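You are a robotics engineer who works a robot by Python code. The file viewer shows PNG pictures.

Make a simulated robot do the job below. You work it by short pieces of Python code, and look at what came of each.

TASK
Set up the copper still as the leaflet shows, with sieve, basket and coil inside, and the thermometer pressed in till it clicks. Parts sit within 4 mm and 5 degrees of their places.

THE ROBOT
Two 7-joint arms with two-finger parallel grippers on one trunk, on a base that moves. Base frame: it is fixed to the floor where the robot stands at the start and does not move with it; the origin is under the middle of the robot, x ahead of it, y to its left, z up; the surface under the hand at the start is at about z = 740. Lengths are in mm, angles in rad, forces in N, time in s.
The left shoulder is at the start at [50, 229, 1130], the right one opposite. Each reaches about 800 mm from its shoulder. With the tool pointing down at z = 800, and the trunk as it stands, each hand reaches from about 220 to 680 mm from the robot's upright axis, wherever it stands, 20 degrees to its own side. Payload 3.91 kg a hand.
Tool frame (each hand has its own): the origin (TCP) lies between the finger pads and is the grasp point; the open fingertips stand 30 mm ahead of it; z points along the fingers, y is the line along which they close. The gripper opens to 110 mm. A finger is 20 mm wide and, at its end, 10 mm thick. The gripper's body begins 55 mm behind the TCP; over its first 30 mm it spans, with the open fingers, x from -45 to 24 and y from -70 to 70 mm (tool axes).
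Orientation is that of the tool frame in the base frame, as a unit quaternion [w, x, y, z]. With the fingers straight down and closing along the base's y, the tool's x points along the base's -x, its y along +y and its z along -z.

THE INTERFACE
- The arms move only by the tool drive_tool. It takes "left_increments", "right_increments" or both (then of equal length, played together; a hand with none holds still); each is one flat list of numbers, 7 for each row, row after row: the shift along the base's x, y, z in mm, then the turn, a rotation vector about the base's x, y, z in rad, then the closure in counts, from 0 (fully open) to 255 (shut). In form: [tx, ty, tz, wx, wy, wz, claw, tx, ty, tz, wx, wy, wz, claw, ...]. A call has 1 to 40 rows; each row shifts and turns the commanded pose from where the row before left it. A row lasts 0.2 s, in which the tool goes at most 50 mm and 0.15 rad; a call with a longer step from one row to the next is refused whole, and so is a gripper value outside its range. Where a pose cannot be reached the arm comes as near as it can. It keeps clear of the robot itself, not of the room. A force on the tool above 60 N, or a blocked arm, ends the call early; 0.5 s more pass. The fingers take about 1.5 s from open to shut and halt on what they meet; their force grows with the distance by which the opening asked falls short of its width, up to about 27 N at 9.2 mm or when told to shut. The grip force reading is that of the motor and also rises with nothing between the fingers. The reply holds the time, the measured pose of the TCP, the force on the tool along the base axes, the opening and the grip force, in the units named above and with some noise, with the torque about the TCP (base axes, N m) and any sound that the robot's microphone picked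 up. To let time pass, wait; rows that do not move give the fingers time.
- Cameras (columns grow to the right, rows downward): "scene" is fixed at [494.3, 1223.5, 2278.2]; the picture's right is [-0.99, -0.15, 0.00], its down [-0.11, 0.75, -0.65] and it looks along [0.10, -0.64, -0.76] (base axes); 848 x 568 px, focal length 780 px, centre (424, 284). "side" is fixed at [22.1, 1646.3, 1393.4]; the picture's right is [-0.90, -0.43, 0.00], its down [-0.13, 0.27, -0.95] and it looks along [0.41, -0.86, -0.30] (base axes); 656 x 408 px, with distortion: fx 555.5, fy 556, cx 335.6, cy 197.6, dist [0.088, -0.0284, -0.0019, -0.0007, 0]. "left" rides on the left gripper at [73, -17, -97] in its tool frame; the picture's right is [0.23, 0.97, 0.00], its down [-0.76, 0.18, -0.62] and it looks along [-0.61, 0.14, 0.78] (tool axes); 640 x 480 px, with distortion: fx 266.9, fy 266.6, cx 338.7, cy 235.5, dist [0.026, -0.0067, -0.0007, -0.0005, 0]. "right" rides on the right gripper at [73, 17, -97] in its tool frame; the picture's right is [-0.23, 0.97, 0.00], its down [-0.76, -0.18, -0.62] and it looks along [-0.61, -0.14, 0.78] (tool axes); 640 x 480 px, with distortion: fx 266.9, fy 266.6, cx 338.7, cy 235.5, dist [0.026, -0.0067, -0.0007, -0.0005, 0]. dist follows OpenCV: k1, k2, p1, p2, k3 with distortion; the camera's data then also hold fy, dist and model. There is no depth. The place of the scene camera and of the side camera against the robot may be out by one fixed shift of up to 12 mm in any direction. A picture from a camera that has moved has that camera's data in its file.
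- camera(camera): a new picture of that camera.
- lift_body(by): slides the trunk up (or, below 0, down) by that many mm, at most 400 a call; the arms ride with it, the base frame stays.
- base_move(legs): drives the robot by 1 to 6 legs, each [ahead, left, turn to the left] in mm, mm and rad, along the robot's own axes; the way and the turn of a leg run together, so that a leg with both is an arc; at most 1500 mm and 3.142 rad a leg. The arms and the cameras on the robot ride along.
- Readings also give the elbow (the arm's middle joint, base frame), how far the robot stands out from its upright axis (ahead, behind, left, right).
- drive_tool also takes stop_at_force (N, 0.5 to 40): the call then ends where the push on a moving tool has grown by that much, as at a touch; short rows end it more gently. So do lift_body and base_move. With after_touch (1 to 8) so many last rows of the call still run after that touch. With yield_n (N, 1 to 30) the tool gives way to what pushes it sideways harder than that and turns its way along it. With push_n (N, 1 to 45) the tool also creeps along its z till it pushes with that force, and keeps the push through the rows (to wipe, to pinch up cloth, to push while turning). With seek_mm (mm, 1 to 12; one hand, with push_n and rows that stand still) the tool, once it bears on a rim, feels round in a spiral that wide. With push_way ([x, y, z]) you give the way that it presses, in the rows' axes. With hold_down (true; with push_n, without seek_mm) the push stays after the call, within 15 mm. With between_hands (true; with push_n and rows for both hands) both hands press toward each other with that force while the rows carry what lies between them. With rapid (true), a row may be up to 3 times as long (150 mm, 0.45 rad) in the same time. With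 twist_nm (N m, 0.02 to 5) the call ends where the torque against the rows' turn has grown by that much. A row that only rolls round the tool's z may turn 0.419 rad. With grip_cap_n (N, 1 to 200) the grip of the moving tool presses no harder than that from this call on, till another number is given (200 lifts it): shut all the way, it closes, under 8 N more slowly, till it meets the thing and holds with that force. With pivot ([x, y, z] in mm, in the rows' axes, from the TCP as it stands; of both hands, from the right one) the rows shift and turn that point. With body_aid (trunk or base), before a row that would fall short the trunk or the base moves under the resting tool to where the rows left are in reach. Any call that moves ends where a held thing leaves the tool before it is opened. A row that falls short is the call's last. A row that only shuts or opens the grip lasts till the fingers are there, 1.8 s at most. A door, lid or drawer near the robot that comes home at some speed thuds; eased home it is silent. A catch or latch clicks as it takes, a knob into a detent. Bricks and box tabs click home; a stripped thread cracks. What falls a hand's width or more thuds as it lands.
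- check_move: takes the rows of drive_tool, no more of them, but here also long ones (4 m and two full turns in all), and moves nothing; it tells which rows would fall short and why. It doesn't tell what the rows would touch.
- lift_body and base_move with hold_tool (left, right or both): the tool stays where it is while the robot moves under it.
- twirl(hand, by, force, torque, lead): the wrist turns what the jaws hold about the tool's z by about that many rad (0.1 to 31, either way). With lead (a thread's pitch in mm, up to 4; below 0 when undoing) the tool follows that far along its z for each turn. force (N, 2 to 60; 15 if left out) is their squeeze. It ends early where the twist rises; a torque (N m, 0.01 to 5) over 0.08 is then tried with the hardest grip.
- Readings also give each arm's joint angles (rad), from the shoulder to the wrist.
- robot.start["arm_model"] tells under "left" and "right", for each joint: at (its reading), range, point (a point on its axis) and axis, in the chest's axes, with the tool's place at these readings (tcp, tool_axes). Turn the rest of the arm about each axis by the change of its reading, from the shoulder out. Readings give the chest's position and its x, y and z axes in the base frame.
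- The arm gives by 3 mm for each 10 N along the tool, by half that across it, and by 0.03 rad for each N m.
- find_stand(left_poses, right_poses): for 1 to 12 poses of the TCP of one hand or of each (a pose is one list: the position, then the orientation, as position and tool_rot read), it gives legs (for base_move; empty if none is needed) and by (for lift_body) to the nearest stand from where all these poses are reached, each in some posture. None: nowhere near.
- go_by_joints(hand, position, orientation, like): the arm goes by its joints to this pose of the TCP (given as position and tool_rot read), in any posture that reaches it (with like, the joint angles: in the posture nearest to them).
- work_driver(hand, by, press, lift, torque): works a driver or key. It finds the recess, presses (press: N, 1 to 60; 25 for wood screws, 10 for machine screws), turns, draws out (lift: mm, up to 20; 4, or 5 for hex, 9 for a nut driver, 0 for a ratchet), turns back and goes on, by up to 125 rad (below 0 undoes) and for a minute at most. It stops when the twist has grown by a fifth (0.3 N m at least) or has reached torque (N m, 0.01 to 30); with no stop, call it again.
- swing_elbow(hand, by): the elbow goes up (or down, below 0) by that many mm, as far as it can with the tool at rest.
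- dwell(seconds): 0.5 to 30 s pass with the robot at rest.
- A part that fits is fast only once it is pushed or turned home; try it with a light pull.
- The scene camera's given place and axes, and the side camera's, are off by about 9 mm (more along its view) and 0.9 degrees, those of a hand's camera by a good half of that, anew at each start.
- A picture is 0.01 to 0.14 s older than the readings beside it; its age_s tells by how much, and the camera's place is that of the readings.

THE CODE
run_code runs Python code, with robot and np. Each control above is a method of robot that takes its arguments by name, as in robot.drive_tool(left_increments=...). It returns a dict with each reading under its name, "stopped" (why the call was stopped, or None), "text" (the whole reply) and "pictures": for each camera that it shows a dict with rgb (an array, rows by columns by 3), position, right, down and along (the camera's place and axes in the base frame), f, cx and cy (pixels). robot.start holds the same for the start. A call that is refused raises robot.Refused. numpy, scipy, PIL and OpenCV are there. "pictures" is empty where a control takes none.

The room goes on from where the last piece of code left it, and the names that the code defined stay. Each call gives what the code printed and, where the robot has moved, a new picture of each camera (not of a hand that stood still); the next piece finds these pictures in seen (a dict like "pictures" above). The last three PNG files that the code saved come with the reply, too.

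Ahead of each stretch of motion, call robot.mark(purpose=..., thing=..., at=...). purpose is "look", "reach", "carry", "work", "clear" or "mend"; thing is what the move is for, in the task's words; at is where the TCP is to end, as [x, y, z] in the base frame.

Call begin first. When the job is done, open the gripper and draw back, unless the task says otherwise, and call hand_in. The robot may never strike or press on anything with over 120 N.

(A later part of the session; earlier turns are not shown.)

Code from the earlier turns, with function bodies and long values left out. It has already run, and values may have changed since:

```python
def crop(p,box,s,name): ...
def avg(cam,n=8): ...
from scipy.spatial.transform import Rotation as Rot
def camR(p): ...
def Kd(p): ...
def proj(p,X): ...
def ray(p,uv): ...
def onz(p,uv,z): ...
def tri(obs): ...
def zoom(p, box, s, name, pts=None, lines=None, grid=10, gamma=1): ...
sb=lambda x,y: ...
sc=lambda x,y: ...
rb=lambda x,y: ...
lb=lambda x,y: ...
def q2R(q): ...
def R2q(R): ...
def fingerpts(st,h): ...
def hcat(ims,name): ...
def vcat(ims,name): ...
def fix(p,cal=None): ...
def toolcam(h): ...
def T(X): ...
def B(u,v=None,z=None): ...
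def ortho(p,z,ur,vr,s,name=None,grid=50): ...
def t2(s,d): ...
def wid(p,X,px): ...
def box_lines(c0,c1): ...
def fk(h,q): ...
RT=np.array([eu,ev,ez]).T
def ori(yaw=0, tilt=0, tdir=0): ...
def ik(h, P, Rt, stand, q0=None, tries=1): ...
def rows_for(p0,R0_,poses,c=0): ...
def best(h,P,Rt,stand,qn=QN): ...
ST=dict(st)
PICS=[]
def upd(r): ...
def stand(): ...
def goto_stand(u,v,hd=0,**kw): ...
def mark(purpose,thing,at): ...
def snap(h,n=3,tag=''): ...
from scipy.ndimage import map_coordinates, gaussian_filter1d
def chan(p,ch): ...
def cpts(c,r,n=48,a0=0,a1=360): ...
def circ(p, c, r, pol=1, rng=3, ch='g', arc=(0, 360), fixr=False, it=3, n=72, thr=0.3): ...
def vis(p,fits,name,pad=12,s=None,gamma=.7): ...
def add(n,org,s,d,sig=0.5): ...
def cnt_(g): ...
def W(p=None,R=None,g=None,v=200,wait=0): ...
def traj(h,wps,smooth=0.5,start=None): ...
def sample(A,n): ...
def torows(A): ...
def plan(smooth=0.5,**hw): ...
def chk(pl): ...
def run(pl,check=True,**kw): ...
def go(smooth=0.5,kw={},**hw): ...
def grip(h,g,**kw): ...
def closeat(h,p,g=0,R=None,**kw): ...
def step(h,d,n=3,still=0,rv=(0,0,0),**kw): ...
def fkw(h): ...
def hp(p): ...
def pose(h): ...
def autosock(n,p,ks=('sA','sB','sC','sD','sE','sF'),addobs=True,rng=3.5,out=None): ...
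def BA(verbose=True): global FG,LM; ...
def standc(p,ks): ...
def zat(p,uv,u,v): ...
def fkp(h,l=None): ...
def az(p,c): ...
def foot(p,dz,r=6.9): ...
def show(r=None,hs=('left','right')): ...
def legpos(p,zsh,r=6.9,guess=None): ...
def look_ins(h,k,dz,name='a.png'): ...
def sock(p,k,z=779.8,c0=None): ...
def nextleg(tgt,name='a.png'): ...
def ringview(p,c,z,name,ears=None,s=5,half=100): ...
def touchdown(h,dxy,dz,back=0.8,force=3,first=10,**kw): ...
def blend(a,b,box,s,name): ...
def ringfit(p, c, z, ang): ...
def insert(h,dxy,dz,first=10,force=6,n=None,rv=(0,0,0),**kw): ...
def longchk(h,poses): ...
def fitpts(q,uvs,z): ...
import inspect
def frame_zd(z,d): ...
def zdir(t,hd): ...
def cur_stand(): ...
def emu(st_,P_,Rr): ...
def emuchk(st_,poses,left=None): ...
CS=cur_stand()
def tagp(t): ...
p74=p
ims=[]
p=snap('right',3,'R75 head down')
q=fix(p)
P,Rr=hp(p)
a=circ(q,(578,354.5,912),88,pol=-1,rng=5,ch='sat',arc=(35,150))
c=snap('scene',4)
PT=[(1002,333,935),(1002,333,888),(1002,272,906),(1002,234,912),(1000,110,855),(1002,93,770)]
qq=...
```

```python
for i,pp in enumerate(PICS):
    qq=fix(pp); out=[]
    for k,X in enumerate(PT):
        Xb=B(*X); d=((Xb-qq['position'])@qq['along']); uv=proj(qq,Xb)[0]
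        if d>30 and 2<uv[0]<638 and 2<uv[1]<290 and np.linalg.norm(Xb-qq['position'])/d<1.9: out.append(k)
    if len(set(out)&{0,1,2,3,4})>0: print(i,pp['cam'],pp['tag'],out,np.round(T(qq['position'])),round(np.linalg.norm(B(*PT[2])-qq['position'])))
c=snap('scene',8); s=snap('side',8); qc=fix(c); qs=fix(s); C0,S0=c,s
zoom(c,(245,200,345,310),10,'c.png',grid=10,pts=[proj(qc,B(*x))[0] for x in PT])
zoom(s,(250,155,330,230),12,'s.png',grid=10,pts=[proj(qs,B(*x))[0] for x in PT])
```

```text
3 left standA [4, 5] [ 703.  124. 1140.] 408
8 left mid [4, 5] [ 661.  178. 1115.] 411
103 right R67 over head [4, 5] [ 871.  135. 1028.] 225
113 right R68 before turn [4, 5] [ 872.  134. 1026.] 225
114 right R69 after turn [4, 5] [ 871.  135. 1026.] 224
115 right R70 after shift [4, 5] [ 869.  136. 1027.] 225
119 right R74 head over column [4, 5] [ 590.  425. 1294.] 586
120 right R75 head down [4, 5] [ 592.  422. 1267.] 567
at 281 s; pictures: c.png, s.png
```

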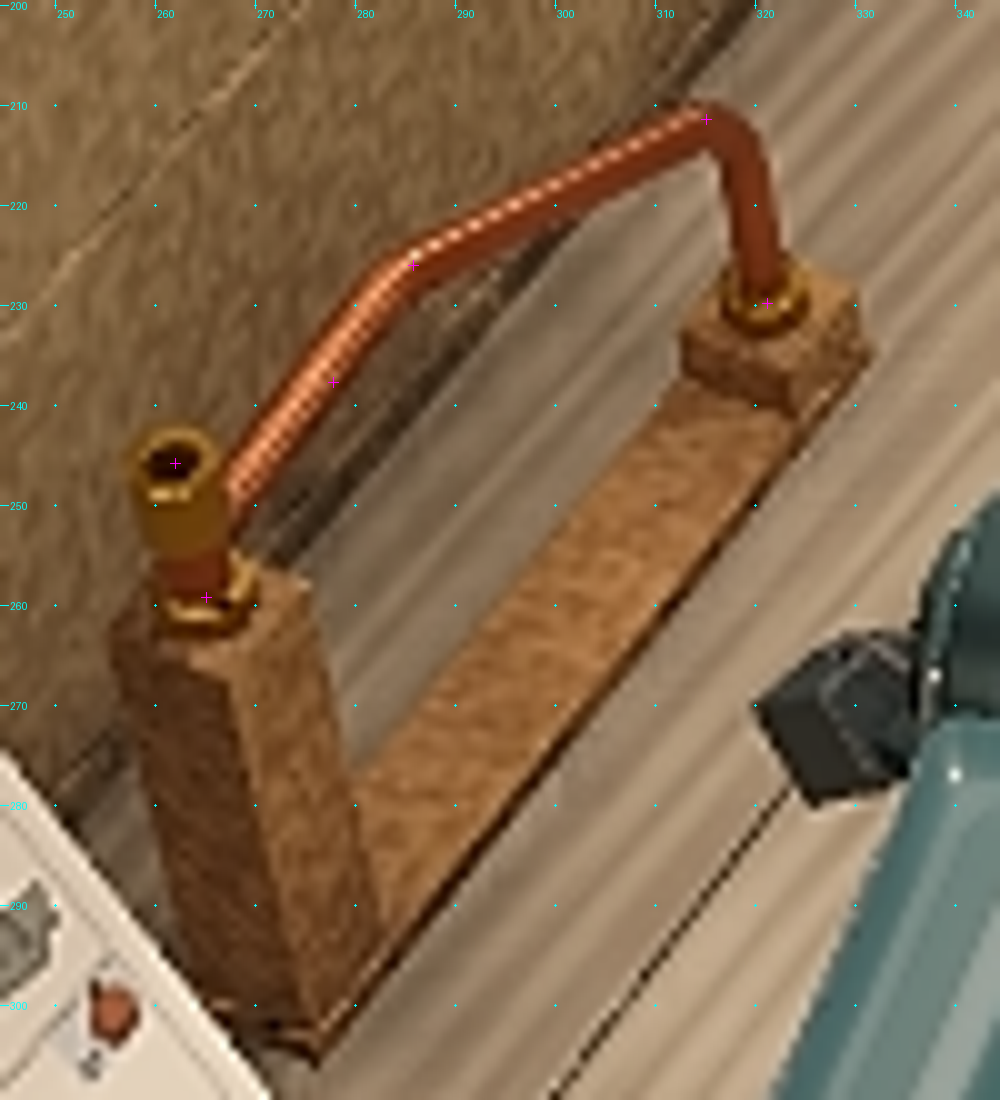

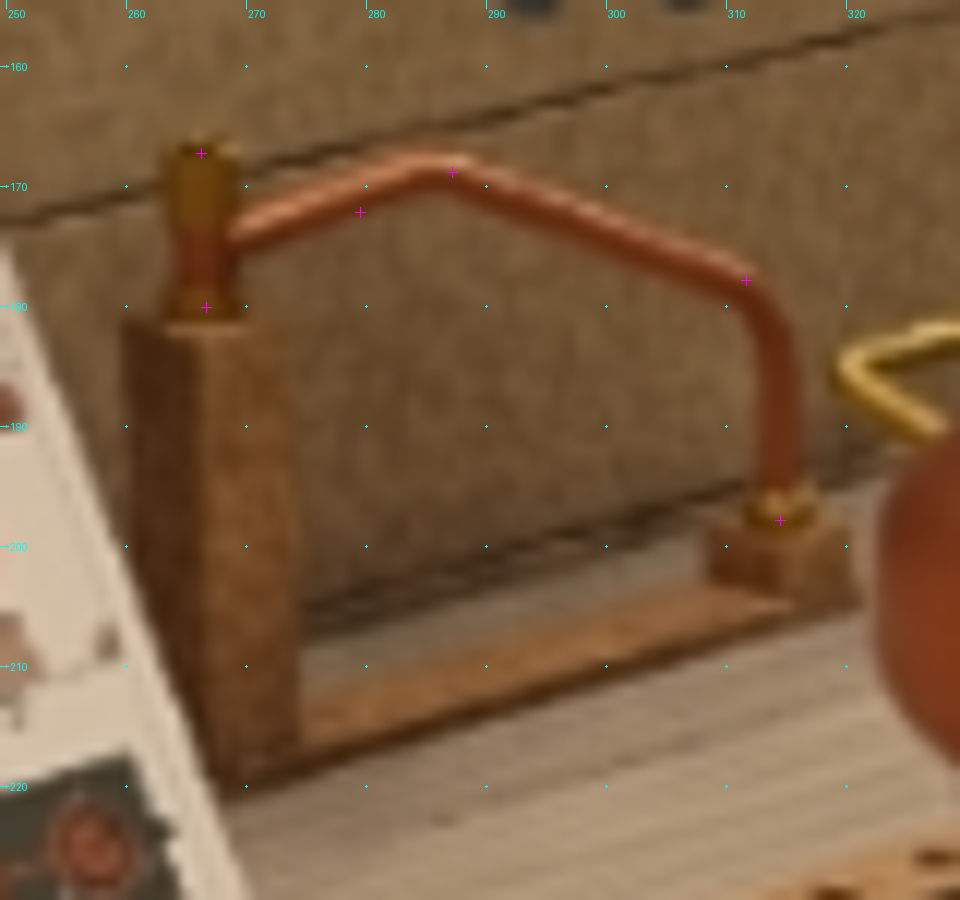

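```python
def onu(qq,uv,u):
    v=ray(qq,uv)@RT; o=T(qq['position']); t=(u-o[0])/v[:,0]; return o+v*t[:,None]
def tubeline(qq,A,Bp,rad=6.5,n=10,rng=6,ch='sat'):
    # centre of a tube between table points A,Bp: returns pixel centres found by the two edges
    img=chan(qq,ch); out=[]
    for s_ in np.linspace(0,1,n):
        X=np.array(A)*(1-s_)+np.array(Bp)*s_; uv=proj(qq,B(*X))[0]; d=proj(qq,B(*(X+(np.array(Bp)-A)*1e-3)))[0]-uv; d/=np.linalg.norm(d); nn=np.array([-d[1],d[0]])
        Xb=B(*X); ry=Xb-qq['position']; ry/=np.linalg.norm(ry); e=np.cross(ry,RT@(np.array(Bp)-A)); e/=np.linalg.norm(e)
        sc=abs((proj(qq,Xb+e)[0]-uv)@nn)
        ts=np.arange(-(rad+rng+3),rad+rng+3,0.1)*sc; acc=0
        for k in (-1,0,1): pp=uv+k*d+ts[:,None]*nn; acc=acc+map_coordinates(img,[pp[:,1],pp[:,0]],order=3,mode='nearest')
        g=gaussian_filter1d(acc,max(3,0.5/sc/0.1),order=1); m=len(ts)//2; w=int(rng*10); i0=m-int(rad*10); i1=m+int(rad*10)
        a_=i0-w+np.argmax(g[i0-w:i0+w]); b_=i1-w+np.argmin(g[i1-w:i1+w])
        out.append(np.r_[uv+nn*(ts[a_]+ts[b_])/2,(ts[b_]-ts[a_])/sc])
    return np.array(out)
for nm,qq in (('side',qs),('scene',qc)):
    o=tubeline(qq,(1002,312,904),(1002,255,913),ch='red'); X=onu(qq,o[:,:2],1002); k=np.polyfit(X[:,1]-272,X[:,2],1); print(nm,np.round(o[:,2],1),'z at 272',round(k[1],1),'slope',round(np.degrees(np.arctan(k[0])),1))
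    o=tubeline(qq,(1002,220,907),(1002,125,863),ch='red'); X=onu(qq,o[:,:2],1002); k=np.polyfit(X[:,1]-180,X[:,2],1); print(nm,np.round(o[:,2],1),'z at 180',round(k[1],1),'slope',round(np.degrees(np.arctan(k[0])),1))
X,res=tri([(qc,(261.8,245.8)),(qs,(266.2,167.0))]); print('T top',T(X),res)
X,res=tri([(qc,(320.8,229.2)),(qs,(314.4,196.6))]); print('low collar',T(X),res)
hcat([zoom(tagp(t),(490,0,620,90),4,None,grid=10) for t in ('R70','R71')],'r.png')
for t in ('R67','R70','R71','R73'):
    qq=fix(tagp(t))
    for z in (770,774):
        a=circ(qq,(1002,93,z),12,pol=0,rng=3.5,ch='g',arc=(90,270)); print(t,z,np.round(a['c'],2),round(a['r'],2),round(a['frac'],2),end=' | ')
    print()
```

```text
side [6.5 6.7 6.6 7.  7.1 7.  6.8 6.8 6.7 6.9] z at 272 908.8 slope -6.0
side [9.  9.2 9.2 9.  9.  9.3 9.8 9.9 9.9 9.9] z at 180 884.0 slope 25.1
scene [14.  14.5 13.9 14.3 14.2 14.4 14.6 14.4 14.2 14.3] z at 272 912.6 slope -5.9
scene [ 8.5 12.7 12.9 13.  17.5 14.1 14.8 15.3 14.8 15.7] z at 180 885.0 slope 23.5
T top [1001.77  333.84  936.23] [ 0. -0. -0.  0.]
low collar [1000.64   96.01  775.99] [ 0.1 -0.  -0.1  0. ]
R67 770 [1003.56   92.36  770.  ] 12.42 0.89 | R67 774 [1001.49   93.05  774.  ] 12.23 0.85 | 
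R70 770 [1003.67   92.91  770.  ] 12.44 0.88 | R70 774 [1001.54   93.6   774.  ] 12.21 0.89 | 
R71 770 [1004.77   93.24  770.  ] 12.46 0.92 | R71 774 [1002.11   94.08  774.  ] 12.18 0.92 | 
R73 770 [1002.97   93.46  770.  ] 12.53 0.93 | R73 774 [1006.25   92.55  774.  ] 12.84 0.83 |
at 281 s; pictures: r.png
```

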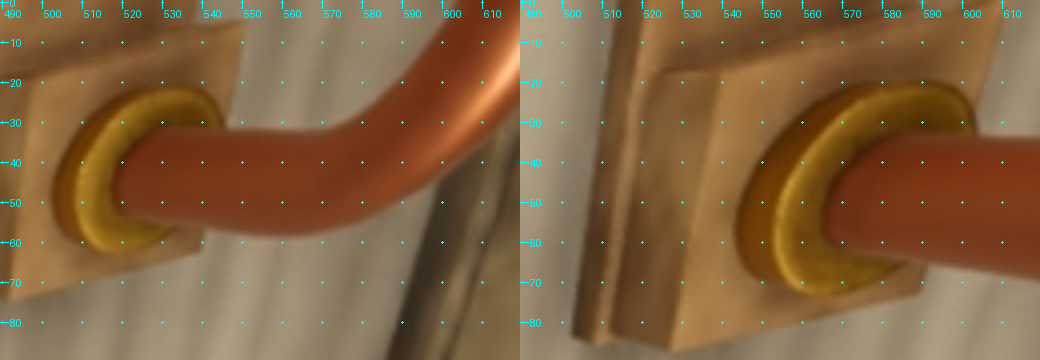

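```python
D1=np.array([0,np.cos(np.radians(6)),-np.sin(np.radians(6))])
RP=frame_zd(zdir(32,10),D1); TUBE=np.array([1002.3,274,911.3]); GP=TUBE-RP[:,2]*12
print(np.round(RP,3),GP)
def camuv(P,Rr,X,ref='R75'):
    pp=tagp(ref); qq=fix(pp); P0,R0_=hp(pp); Xl=(np.atleast_2d(X)-P)@Rr; return np.round(proj(qq,(Xl@R0_.T+P0)@RT.T)),np.round(Xl)
pts=np.array([(1002.3,333.3,936),(1002.3,333.3,888),(1002.3,333.3,868),(1002.3,333.3,850),(1002.3,93.3,770),(1002.3,93.3,735)])
print(*camuv(GP,RP,pts)); print(camuv(GP-55*RP[:,2],RP,pts)[0])
for P_ in (GP-55*RP[:,2],GP,GP+[0,0,40],GP+[-425,21,277+35],GP+[-425,21,277]):
    e,qq,el=best('right',P_,RP,CS); print(e,np.round(qq,2),el)
pl_=plan(0.5,right=[W((578,353.4,1216),ori(-90),44,130),W((700,335,1212),frame_zd(zdir(10,10),D1),40,200),W(GP-130*RP[:,2]+[-10,0,20],RP,36,220),W(GP-55*RP[:,2],RP,36,120)]); chk(pl_)
```

```text
[[-0.1   0.85  0.52]
 [ 0.99  0.06  0.09]
 [ 0.05  0.53 -0.85]] [996.04 272.9  921.48]
[[353.  58.]
 [289.  71.]
 [274.  74.]
 [263.  76.]
 [306. 304.]
 [295. 288.]] [[  60.   16.   -3.]
 [  58.   -9.   37.]
 [  57.  -20.   54.]
 [  56.  -29.   69.]
 [-187.  -85.  115.]
 [-188. -103.  145.]]
[[348.  45.]
 [303.  57.]
 [290.  61.]
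 [281.  64.]
 [310. 271.]
 [300. 260.]]
0.0 [ 1.46  0.31 -1.61  0.92 -1.89  0.96 -0.94] [ 612.   97. 1165.]
0.0 [ 1.38  0.11 -1.57  0.51 -1.8   0.85 -1.18] [ 617.  159. 1138.]
0.0 [ 1.44  0.16 -1.58  0.61 -1.8   0.92 -1.13] [ 620.  144. 1159.]
0.0 [ 2.34  0.75 -1.44  2.35 -1.27  1.56 -0.01] [ 484.  -23. 1366.]
0.0 [ 2.28  0.75 -1.48  2.44 -1.36  1.51  0.06] [ 493.  -23. 1355.]
check(20 rows): every row is in reach
at 281 s; pictures: scene, side
```

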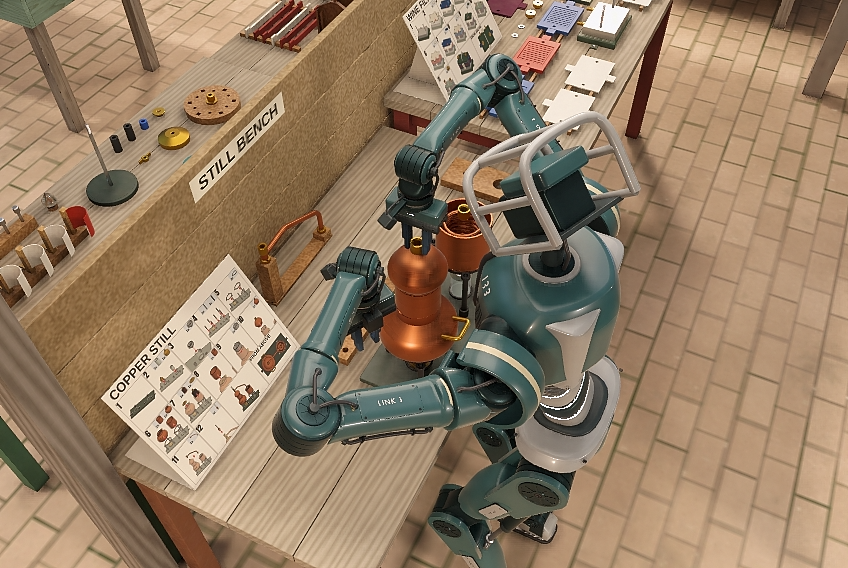

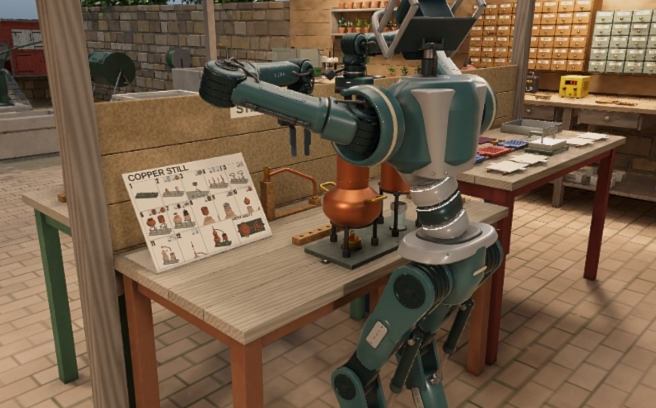

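```python
mark('clear','onion head',(578,353.4,1216))
grip('right',44)
pf=snap('right',3,'R76 head free'); qf=fix(pf); Pf=hp(pf)[0]
a=circ(qf,(Pf[0],Pf[1],Pf[2]-11),14.3,pol=-1,rng=2.5,ch='g'); print('head socket',np.round(a['c'],2),round(a['r'],2),Pf,fkp('right'))
p0,_=pose('right')
mark('reach','swan-neck pipe',GP-55*RP[:,2])
r=go(0.5,right=[W((p0[0],p0[1],1216),ori(-90),44,130),W((700,335,1212),frame_zd(zdir(10,10),D1),40,200),W(GP-130*RP[:,2]+[-10,0,20],RP,36,220),W(GP-55*RP[:,2],RP,36,120)])
p=snap('right',4,'R77 near pipe'); q=fix(p); P,Rr=hp(p); print(P,fkp('right'),T(ST['right_elbow']),np.round(Rot.from_matrix(Rr@RP.T).as_rotvec()*1000,1))
mk=[(1002.3,333.3,936),(1002.3,333.3,888),TUBE,(1002.3,93.3,770),(1002,234,912)]
zoom(p,(220,0,460,300),4,'r.png',grid=20,pts=[proj(q,B(*x))[0] for x in mk])
blend(tagp('R75'),pf,(220,30,480,290),3,'r0.png')
```

```text
right uvz [ 577.95  353.35 1175.88] zax [   -2.    -5. -1000.] gap 44.1 gf 0.0 F [-0.76  0.39  0.1 ] Tq [ 0.03 -0.01 -0.03] q [2.192, 0.457, -1.632, 2.011, -0.974, 1.539, -0.052]
{'left_mean force': [-0.19, -0.15, 0.0], 'right_mean force': [-0.23, -0.36, -0.25], 'stops so far': 1}
head socket [ 577.81  353.75 1164.88] 14.29 [ 577.95  353.35 1175.88] [ 577.73  352.02 1175.06]
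check(18 rows): every row is in reach
right uvz [967.68 268.16 969.53] zax [ 523.   96. -847.] gap 35.9 gf 0.0 F [1.14 0.05 0.3 ] Tq [-0.02 -0.03 -0.02] q [1.578, 0.295, -1.866, 0.915, -1.67, 0.845, -0.918]
{'stops so far': 1}
[967.68 268.16 969.53] [968.3  267.34 966.27] [ 614.8   101.16 1191.7 ] [ 6.1 -0.9 -1.3]
at 285 s; pictures: scene, right, side, r.png, r0.png
```

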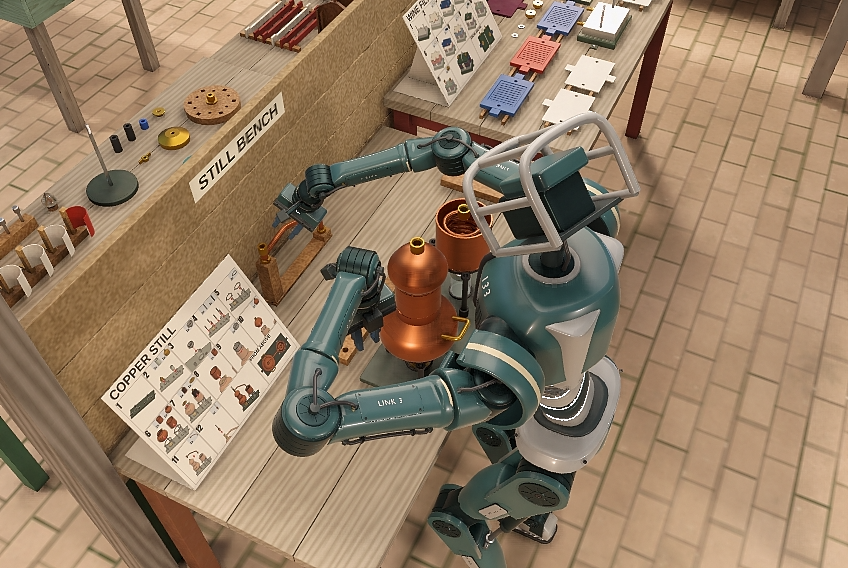

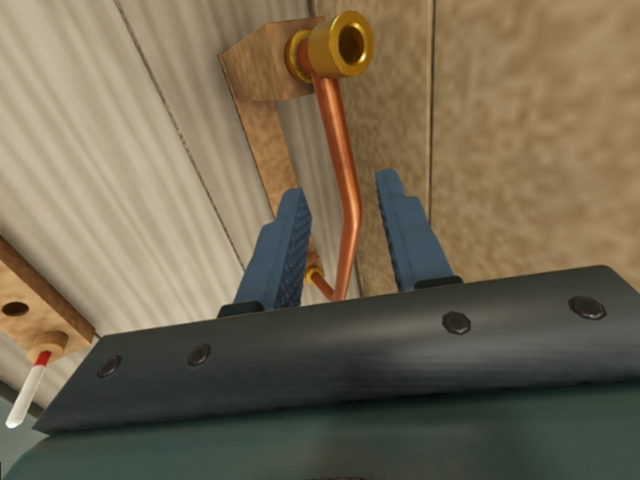

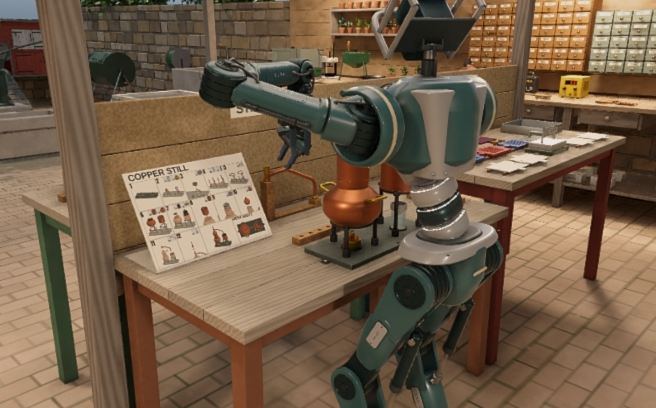

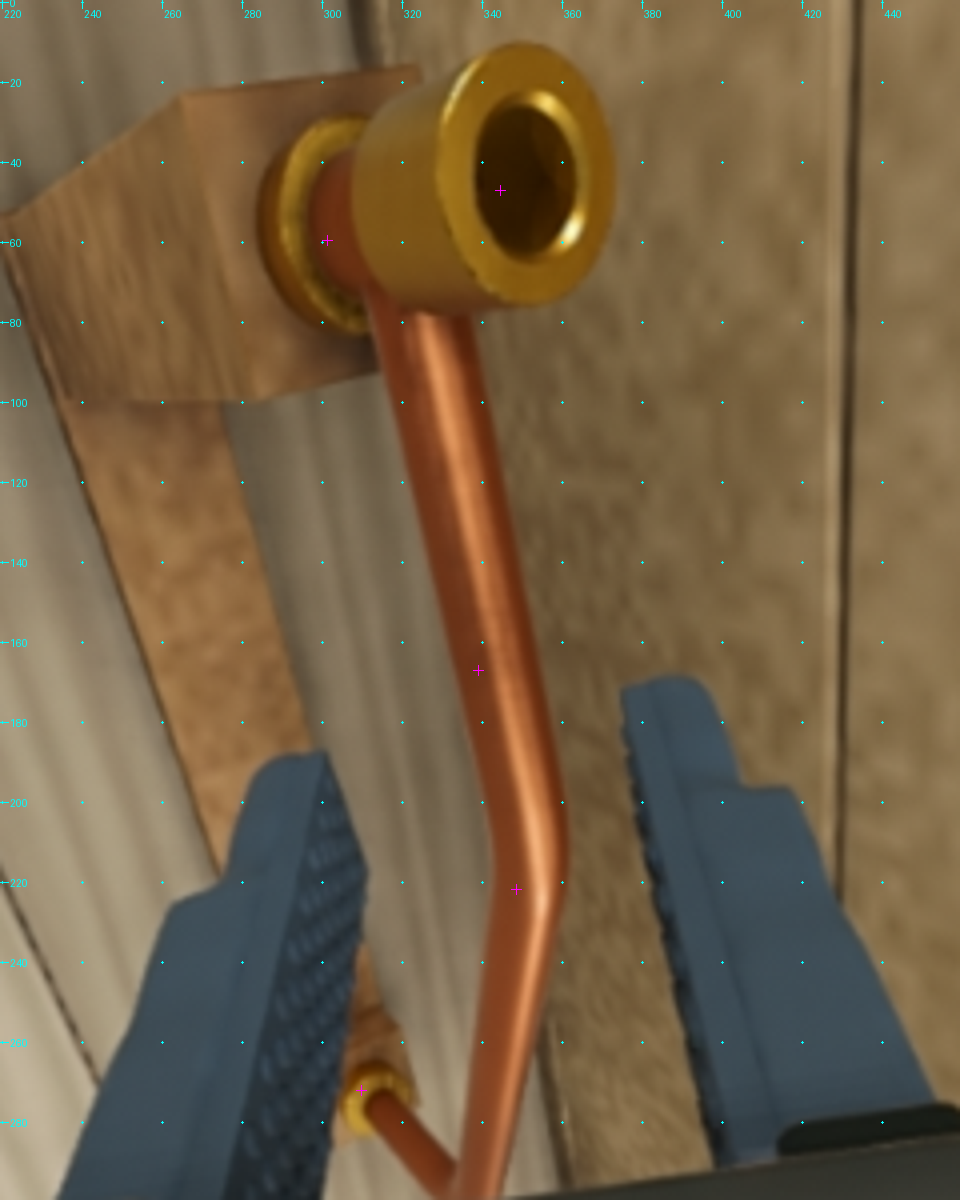

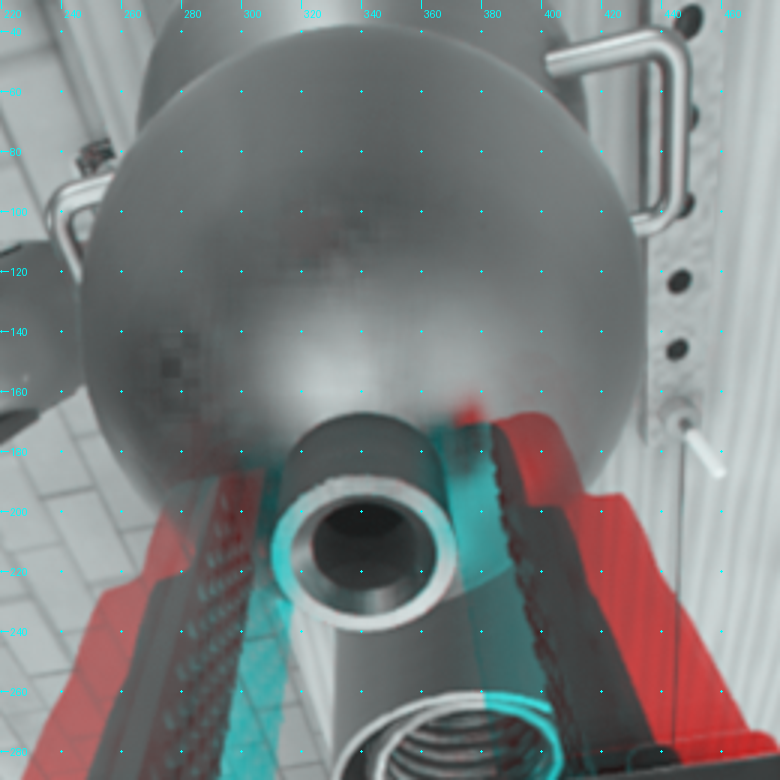

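```python
p77=p; q77=q; P77,R77=P,Rr
for z in (934,937,940,943):
    X=T(onz(q,[350.7,43],z))
    a=circ(q,X,12,pol=-1,rng=2,ch='sat',arc=(-80,110)); print('Ttop',np.round(a['c'],2),round(a['r'],2),round(a['frac'],2))
top_pts=[(350,10),(362,14),(370,27),(373,43),(370,60),(362,72),(352,76),(341,72),(332,60),(328.5,43),(331,26),(339,14)]
for z in (934,937,940,943): print('top pts',z,np.round(fitpts(q,top_pts,z),2))
col_pts=[(308,28.7),(300,31),(293,39),(289,50),(289,58),(292,69),(299,78),(308,82.5)]
for z in (888,891,894,897): print('collar top',z,np.round(fitpts(q,col_pts,z),2))
for z in (770,774,778): print('low collar',z,T(onz(q,[313.8,275.3],z)))
o=tubeline(q,(1002.3,312,909),(1002.3,256,915),rad=7,rng=3,ch='red',n=12); print(np.round(o,1))
for u_ in (1001,1002.5,1004):
    X=onu(q,o[:,:2],u_); k=np.polyfit(X[:,1]-274,X[:,2],1); Xl=(X-P)@Rr; ky=np.polyfit(Xl[:,0],Xl[:,1],1); kz=np.polyfit(Xl[:,0],Xl[:,2],1)
    print(u_,'z at 274',round(k[1],2),'slope',round(np.degrees(np.arctan(k[0])),2),'tool y',np.round(ky,4),'tool z',np.round(kz,3))
```

```text
Ttop [1007.49  333.79  934.  ] 11.92 1.0
Ttop [1005.52  333.65  937.  ] 11.63 1.0
Ttop [1003.54  333.51  940.  ] 11.34 1.0
Ttop [1001.56  333.37  943.  ] 11.05 1.0
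top pts 934 [1007.44  333.93   11.99    0.31]
top pts 937 [1005.46  333.79   11.7     0.31]
top pts 940 [1003.49  333.65   11.41    0.3 ]
top pts 943 [1001.51  333.51   11.12    0.29]
collar top 888 [1007.99  333.57   13.      0.4 ]
collar top 891 [1006.54  333.47   12.77    0.39]
collar top 894 [1005.08  333.37   12.54    0.38]
collar top 897 [1003.63  333.27   12.31    0.37]
low collar 770 [1006.46   85.08  770.  ]
low collar 774 [1005.34   88.44  774.  ]
low collar 778 [1004.21   91.81  778.  ]
[[329.4  99.9  13. ]
 [331.7 109.8  13.1]
 [333.7 119.4  13.1]
 [335.6 128.7  13. ]
 [337.6 137.7  13. ]
 [339.6 146.4  12.9]
 [341.3 154.9  13. ]
 [343.1 163.2  13. ]
 [344.9 171.2  12.9]
 [346.5 179.   13. ]
 [348.1 186.6  12.8]
 [349.7 193.9  12.8]]
1001 z at 274 920.3 slope -6.07 tool y [-0.01  2.5 ] tool z [ 0.19 59.68]
1002.5 z at 274 917.45 slope -6.07 tool y [-0.01  2.26] tool z [ 0.19 62.94]
1004 z at 274 914.59 slope -6.07 tool y [-0.01  2.02] tool z [ 0.19 66.2 ]
at 285 s; pictures: none, as the robot has not moved
```

```python
X=onu(q,o[:,:2],1003.5); Xl=(X-P)@Rr; ky=np.polyfit(Xl[:,0],Xl[:,1],1); kz=np.polyfit(Xl[:,0],Xl[:,2],1); k=np.polyfit(X[:,1]-274,X[:,2],1)
print('%.4f %.2f %.4f %.2f'%(*ky,*kz), '%.2f %.2f'%(np.degrees(np.arctan(k[0])),k[1]), np.round(np.polyval(ky,Xl[:,0])-Xl[:,1],2))
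Dm=np.array([0,1,k[0]]); Dm/=np.linalg.norm(Dm)
RP=frame_zd(zdir(32,10),Dm); TUBE=np.array([1003.5,275,k[1]+k[0]]); GP=TUBE-RP[:,2]*12; print(GP, (GP-P)@Rr, np.round(Rot.from_matrix(RP@Rr.T).as_rotvec()@Rr*1000,1))
mark('reach','swan-neck pipe',GP)
r=go(0.4,right=[W(GP-28*RP[:,2],RP,32,80),W(GP,RP,28,60)])
p=snap('right',4,'R78 at pipe'); q=fix(p); P,Rr=hp(p); print(P,fkp('right'),T(ST['right_elbow']),np.round(Rot.from_matrix(Rr@RP.T).as_rotvec()*1000,1))
mk=[(1003.5,333.5,940),(1003.5,333.3,897),TUBE,(1004,92.5,778.7)]
zoom(p,(220,0,460,300),4,'r.png',grid=20,pts=[proj(q,B(*x))[0] for x in mk])
```

```text
-0.0051 2.10 0.1887 65.11 -6.07 915.54 [ 0.03 -0.03 -0.03  0.02  0.02 -0.04  0.02  0.02 -0.04  0.01  0.01  0.01]
[997.24 273.9  925.61] [ 0.5   2.12 53.2 ] [ 1.6 -4.4 -4.8]
check(6 rows): every row is in reach
right uvz [996.7  273.71 924.32] zax [ 522.   91. -848.] gap 28.4 gf 0.0 F [-0.22 -0.28  0.2 ] Tq [-0.02 -0.01 -0.01] q [1.436, 0.098, -1.799, 0.496, -1.583, 0.799, -1.18]
{'stops so far': 1}
[996.7  273.71 924.32] [997.29 272.9  921.15] [ 620.15  164.58 1150.7 ] [-1.6 -0.2  1.1]
at 287 s; pictures: scene, right, side, r.png
```

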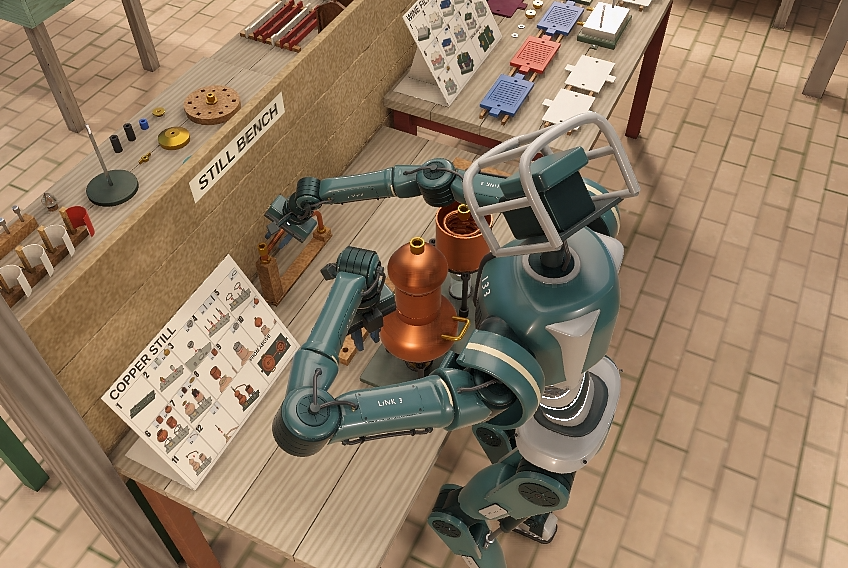

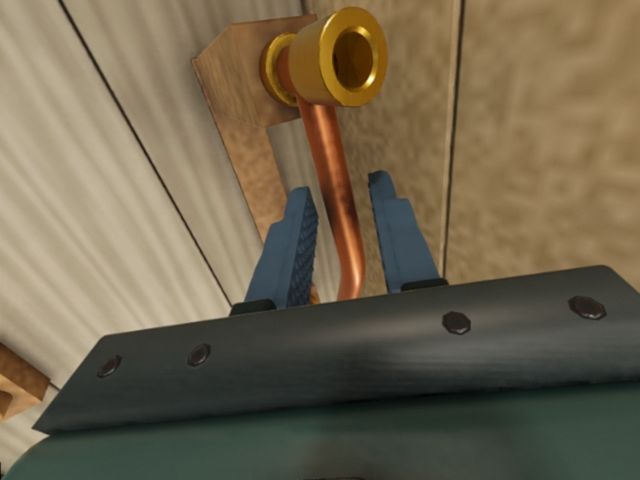

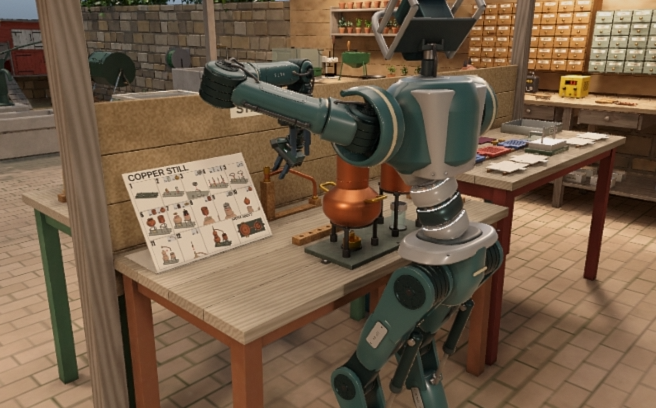

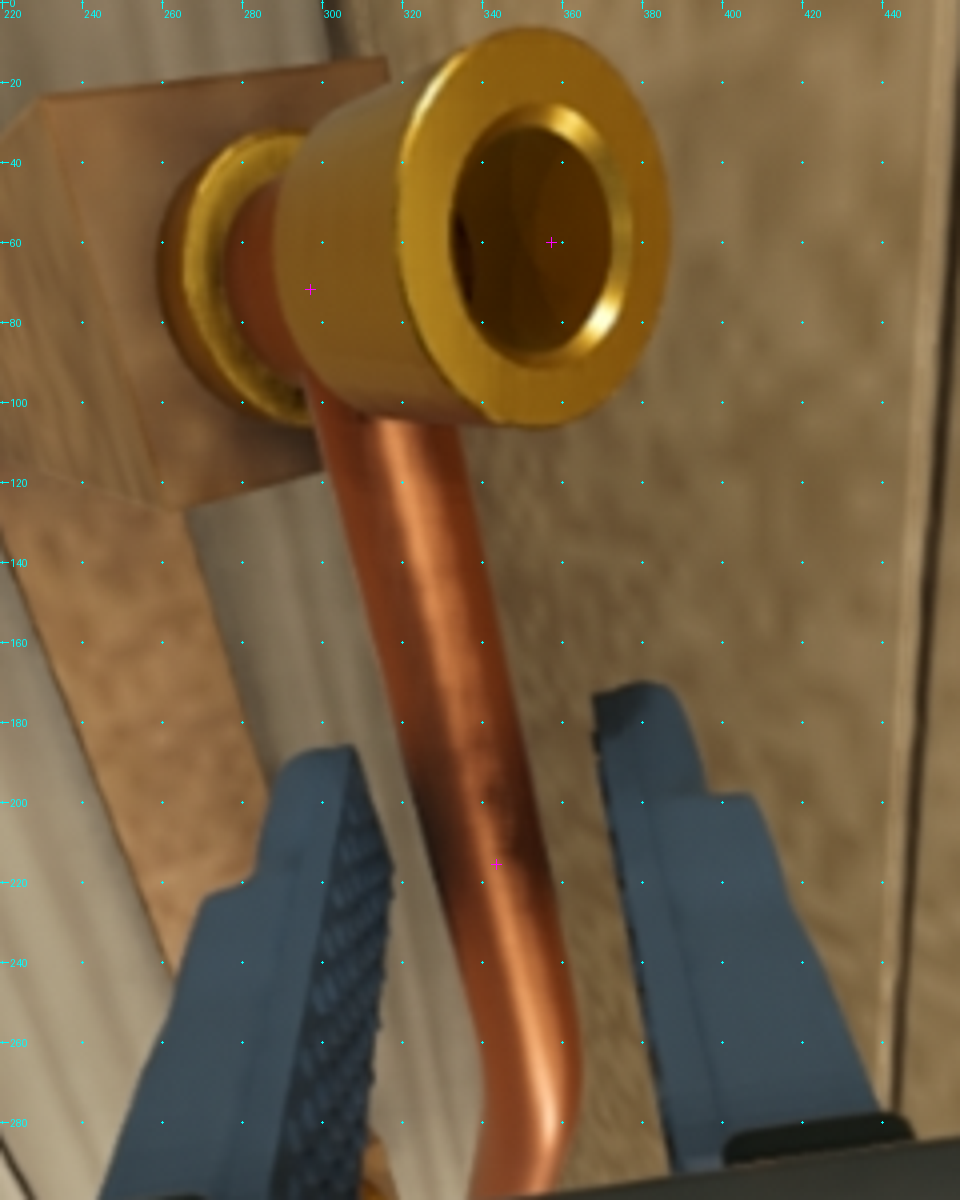

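```python
p78=p; q78=q; P78,R78=P,Rr
for z in (937,938.5,940,941.5):
    X=T(onz(q,[353.5,58.5],z))
    a=circ(q,X,11.4,pol=-1,rng=1.5,ch='sat',arc=(-80,110)); a0=circ(q77,T(onz(q77,[350.7,43],z)),11.4,pol=-1,rng=2,ch='sat',arc=(-80,110))
    b=circ(q,X,5.9,pol=1,rng=1,ch='g',arc=(-60,60)); b2=circ(q,X,7.3,pol=0,rng=.8,ch='g',arc=(100,260))
    print('Ttop',np.round(a['c'],2),round(a['r'],2),'| R77',np.round(a0['c'],2),round(a0['r'],2),'| inner',round(b['r'],2),round(b2['r'],2))
o=tubeline(q,(1003.2,314,910.5),(1003.2,282,914),rad=6.5,rng=2,ch='red',n=10)
for u_ in (1002.5,1003.5):
    X=onu(q,o[:,:2],u_); Xl=(X-P)@Rr; ky=np.polyfit(Xl[:,0],Xl[:,1],1); kz=np.polyfit(Xl[:,0],Xl[:,2],1); print('%.4f %.2f %.4f %.2f'%(*ky,*kz),np.round(o[:,2].mean(),2))
print('joints',ST['right_joint angles'])
```

```text
Ttop [1004.43  333.57  937.  ] 11.76 | R77 [1005.51  333.65  937.  ] 11.64 | inner 6.51 7.85
Ttop [1003.45  333.58  938.5 ] 11.52 | R77 [1004.52  333.58  938.5 ] 11.5 | inner 6.35 7.68
Ttop [1002.48  333.59  940.  ] 11.27 | R77 [1003.53  333.51  940.  ] 11.35 | inner 6.2 7.51
Ttop [1001.44  333.61  941.5 ] 11.07 | R77 [1002.55  333.44  941.5 ] 11.2 | inner 6.13 7.35
0.0008 0.60 0.1850 10.14 13.0
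0.0008 0.32 0.1850 12.51 13.0
joints [1.436, 0.098, -1.799, 0.496, -1.583, 0.799, -1.18]
at 287 s; pictures: none, as the robot has not moved
```

```python
r=closeat('right',P78+0.45*R78[:,1])
pg=snap('right',4,'R79 pipe gripped'); PG,RG=hp(pg); print(PG,fkp('right'),np.round(Rot.from_matrix(RG@RP.T).as_rotvec()*1000,1)); FKG=fkp('right'); STG=dict(ST)
mark('carry','swan-neck pipe',(572,294,1230))
r=step('right',(0,0,30),n=5,still=2)
p=snap('right',4,'R80 pipe lifted'); q=fix(p); P,Rr=hp(p); print(P,fkp('right'),np.round(Rot.from_matrix(Rr@RP.T).as_rotvec()*1000,1))
hcat([blend(p78,pg,(220,0,420,300),3,None),blend(p78,p,(220,0,420,300),3,None)],'r.png')
s=snap('side',8); zoom(s,(250,140,330,215),12,'s.png',grid=10)
```

```text
right uvz [996.7  273.87 924.37] zax [ 522.   91. -848.] gap 13.5 gf 26.2 F [ 0.17  0.79 -0.1 ] Tq [ 0.03 -0.05 -0.02] q [1.438, 0.098, -1.799, 0.496, -1.583, 0.799, -1.18]
{'stops so far': 1}
[996.7  273.87 924.37] [997.83 272.9  922.52] [-2.  -0.8  1.1]
right uvz [997.08 273.2  953.36] zax [ 523.   93. -847.] gap 13.1 gf 27.2 F [-0.32  0.   -2.2 ] Tq [ 0.1   0.01 -0.02] q [1.497, 0.14, -1.801, 0.585, -1.59, 0.843, -1.134]
{'left_mean force': [0.18, 0.0, -0.19], 'right_mean force': [-0.14, 0.25, -1.37], 'stops so far': 1}
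[997.08 273.2  953.36] [996.86 272.98 951.65] [ 1.2 -0.9 -0.8]
at 290 s; pictures: scene, right, side, r.png, s.png
```

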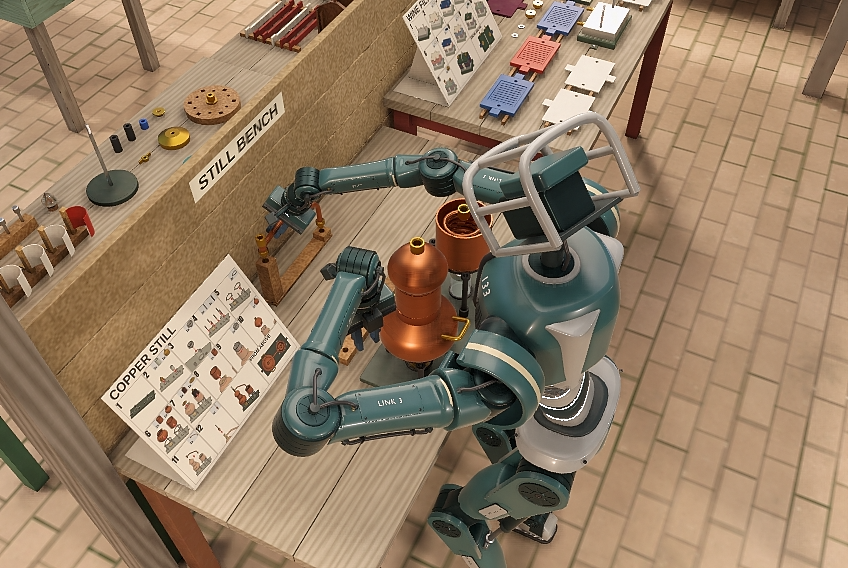

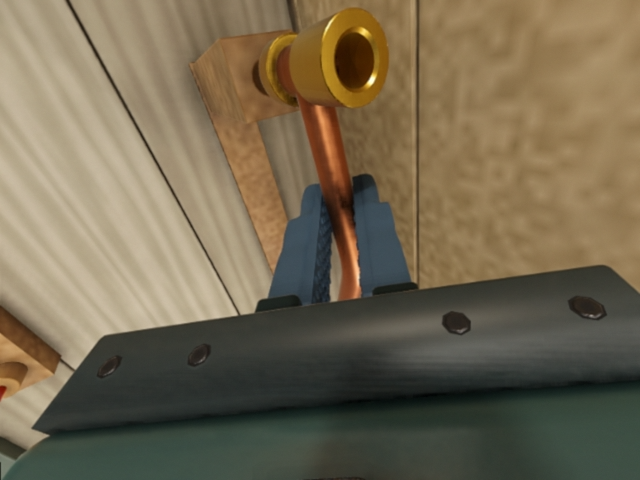

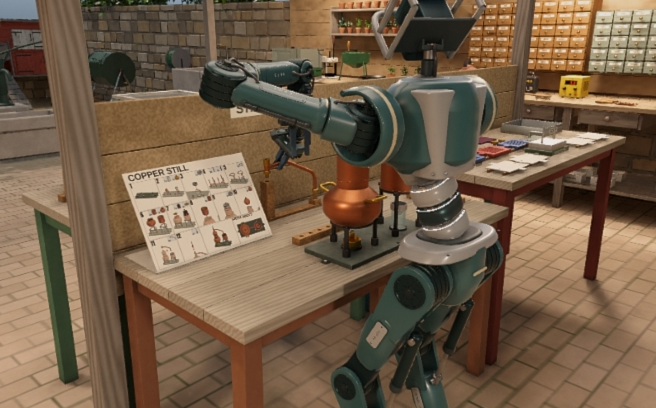

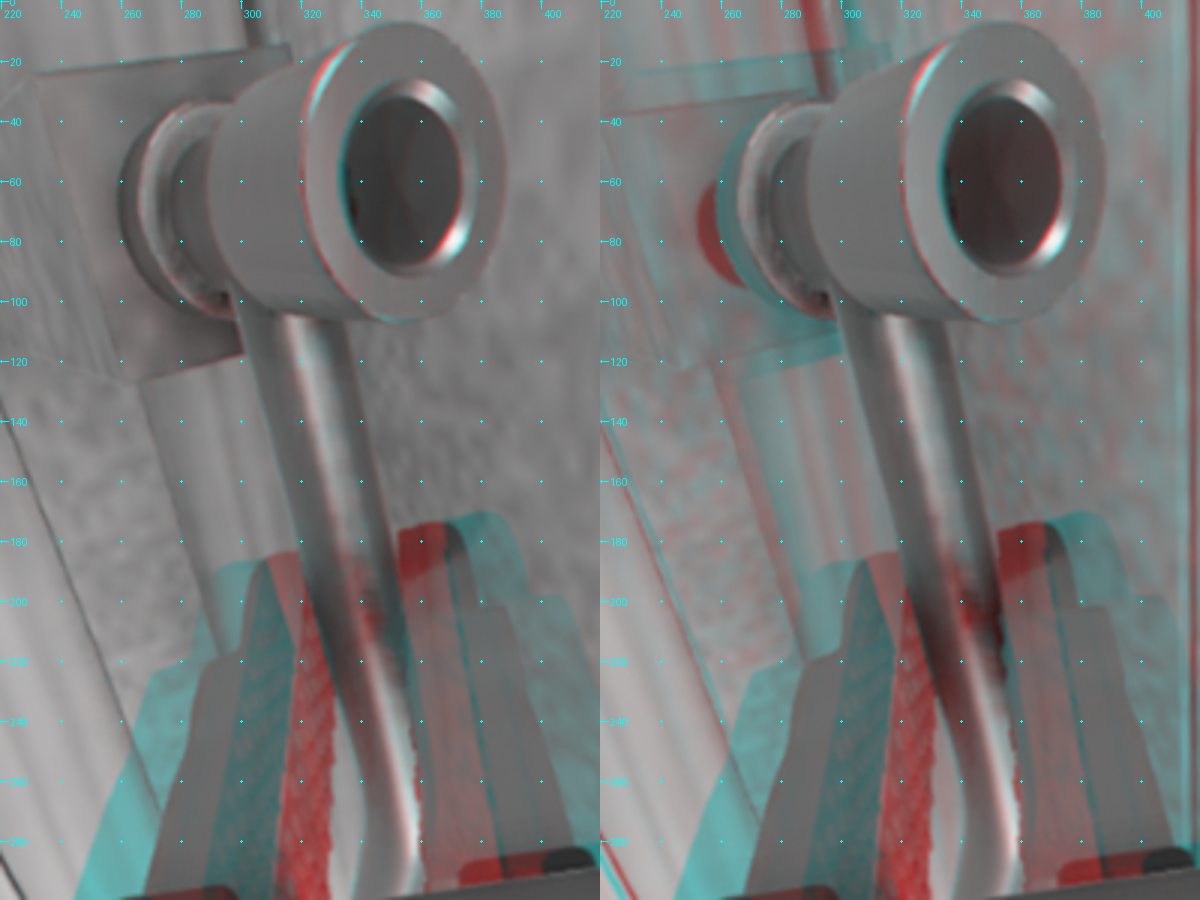

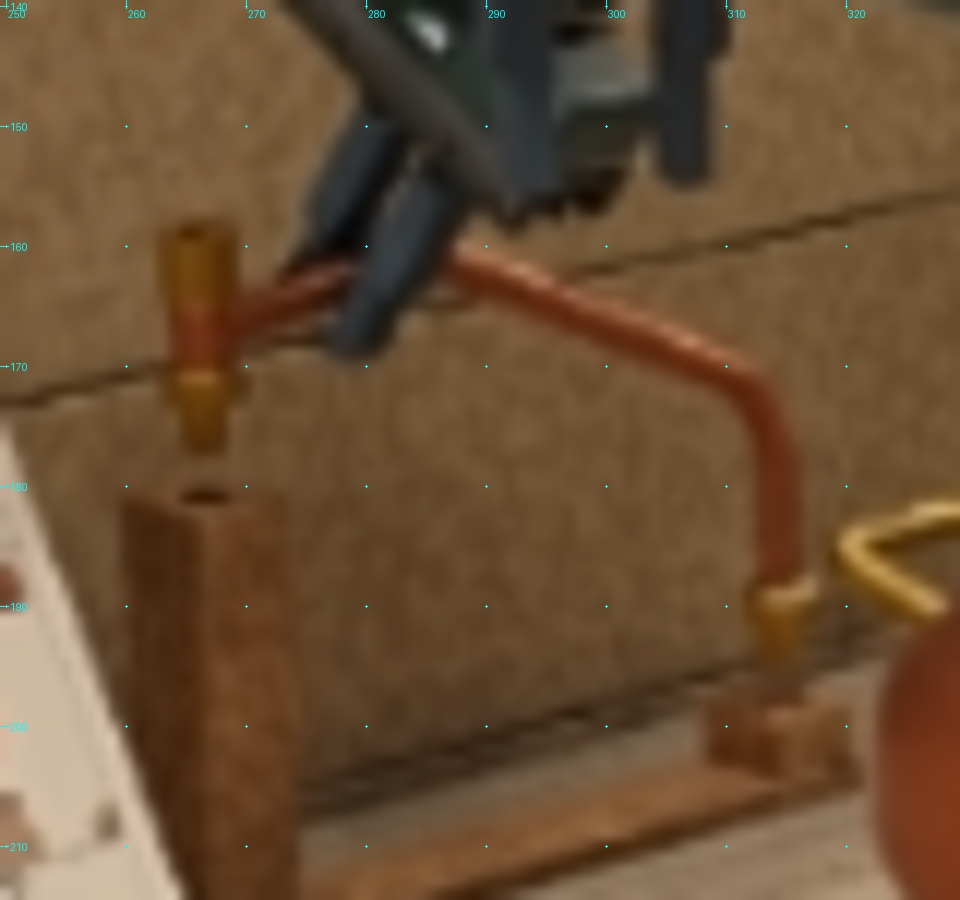

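```python
p80=p
for z in (888,890,892): 
    e=T(onz(q78,[258.6,67],z)); print(z,round(np.linalg.norm(e[:2]-[1003.45,333.58]),2),end=' | ')
print()
c=snap('scene',10); qc=fix(c); C1=c
for nm,X,r_ in (('head',(577.5,353.7,1164.5),14.3),('coil',(578.4,113.7,1046),14.6)):
    print(nm,np.round(proj(qc,B(*X))[0],2))
    a=circ(qc,X,r_-2,pol=1,rng=4,ch='g',it=3); print('   inner edge',np.round(a['c'],2),round(a['r'],2),a['frac'],np.round(a['uv'],2))
hcat([zoom(c,(407,232,427,254),24,None,grid=5,lines=[proj(qc,cpts((577.5,353.7,1164.5),14.3)@RT.T) if False else [proj(qc,B(577.5+14.3*np.cos(t),353.7+14.3*np.sin(t),1164.5))[0] for t in np.linspace(0,6.3,40)]]),
      zoom(c,(454,198,474,220),24,None,grid=5,lines=[[proj(qc,B(578.4+14.6*np.cos(t),113.7+14.6*np.sin(t),1046))[0] for t in np.linspace(0,6.3,40)]])],'c.png')
q74=fix(p74); zoom(p74,(355,275,400,305),16,'r.png',grid=5,lines=[[proj(q74,B(578.4+14.6*np.cos(t),113.7+14.6*np.sin(t),1046))[0] for t in np.linspace(0,6.3,40)]])
```

```text
888 12.49 | 890 13.05 | 892 13.61 | 
head [416.84 240.43]
   inner edge [ 575.98  356.76 1164.5 ] 11.05 0.8472222222222222 [416.85 241.67]
coil [463.83 207.82]
   inner edge [ 579.08  115.3  1046.  ] 10.61 0.6527777777777778 [463.27 208.17]
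at 290 s; pictures: c.png, r.png
```

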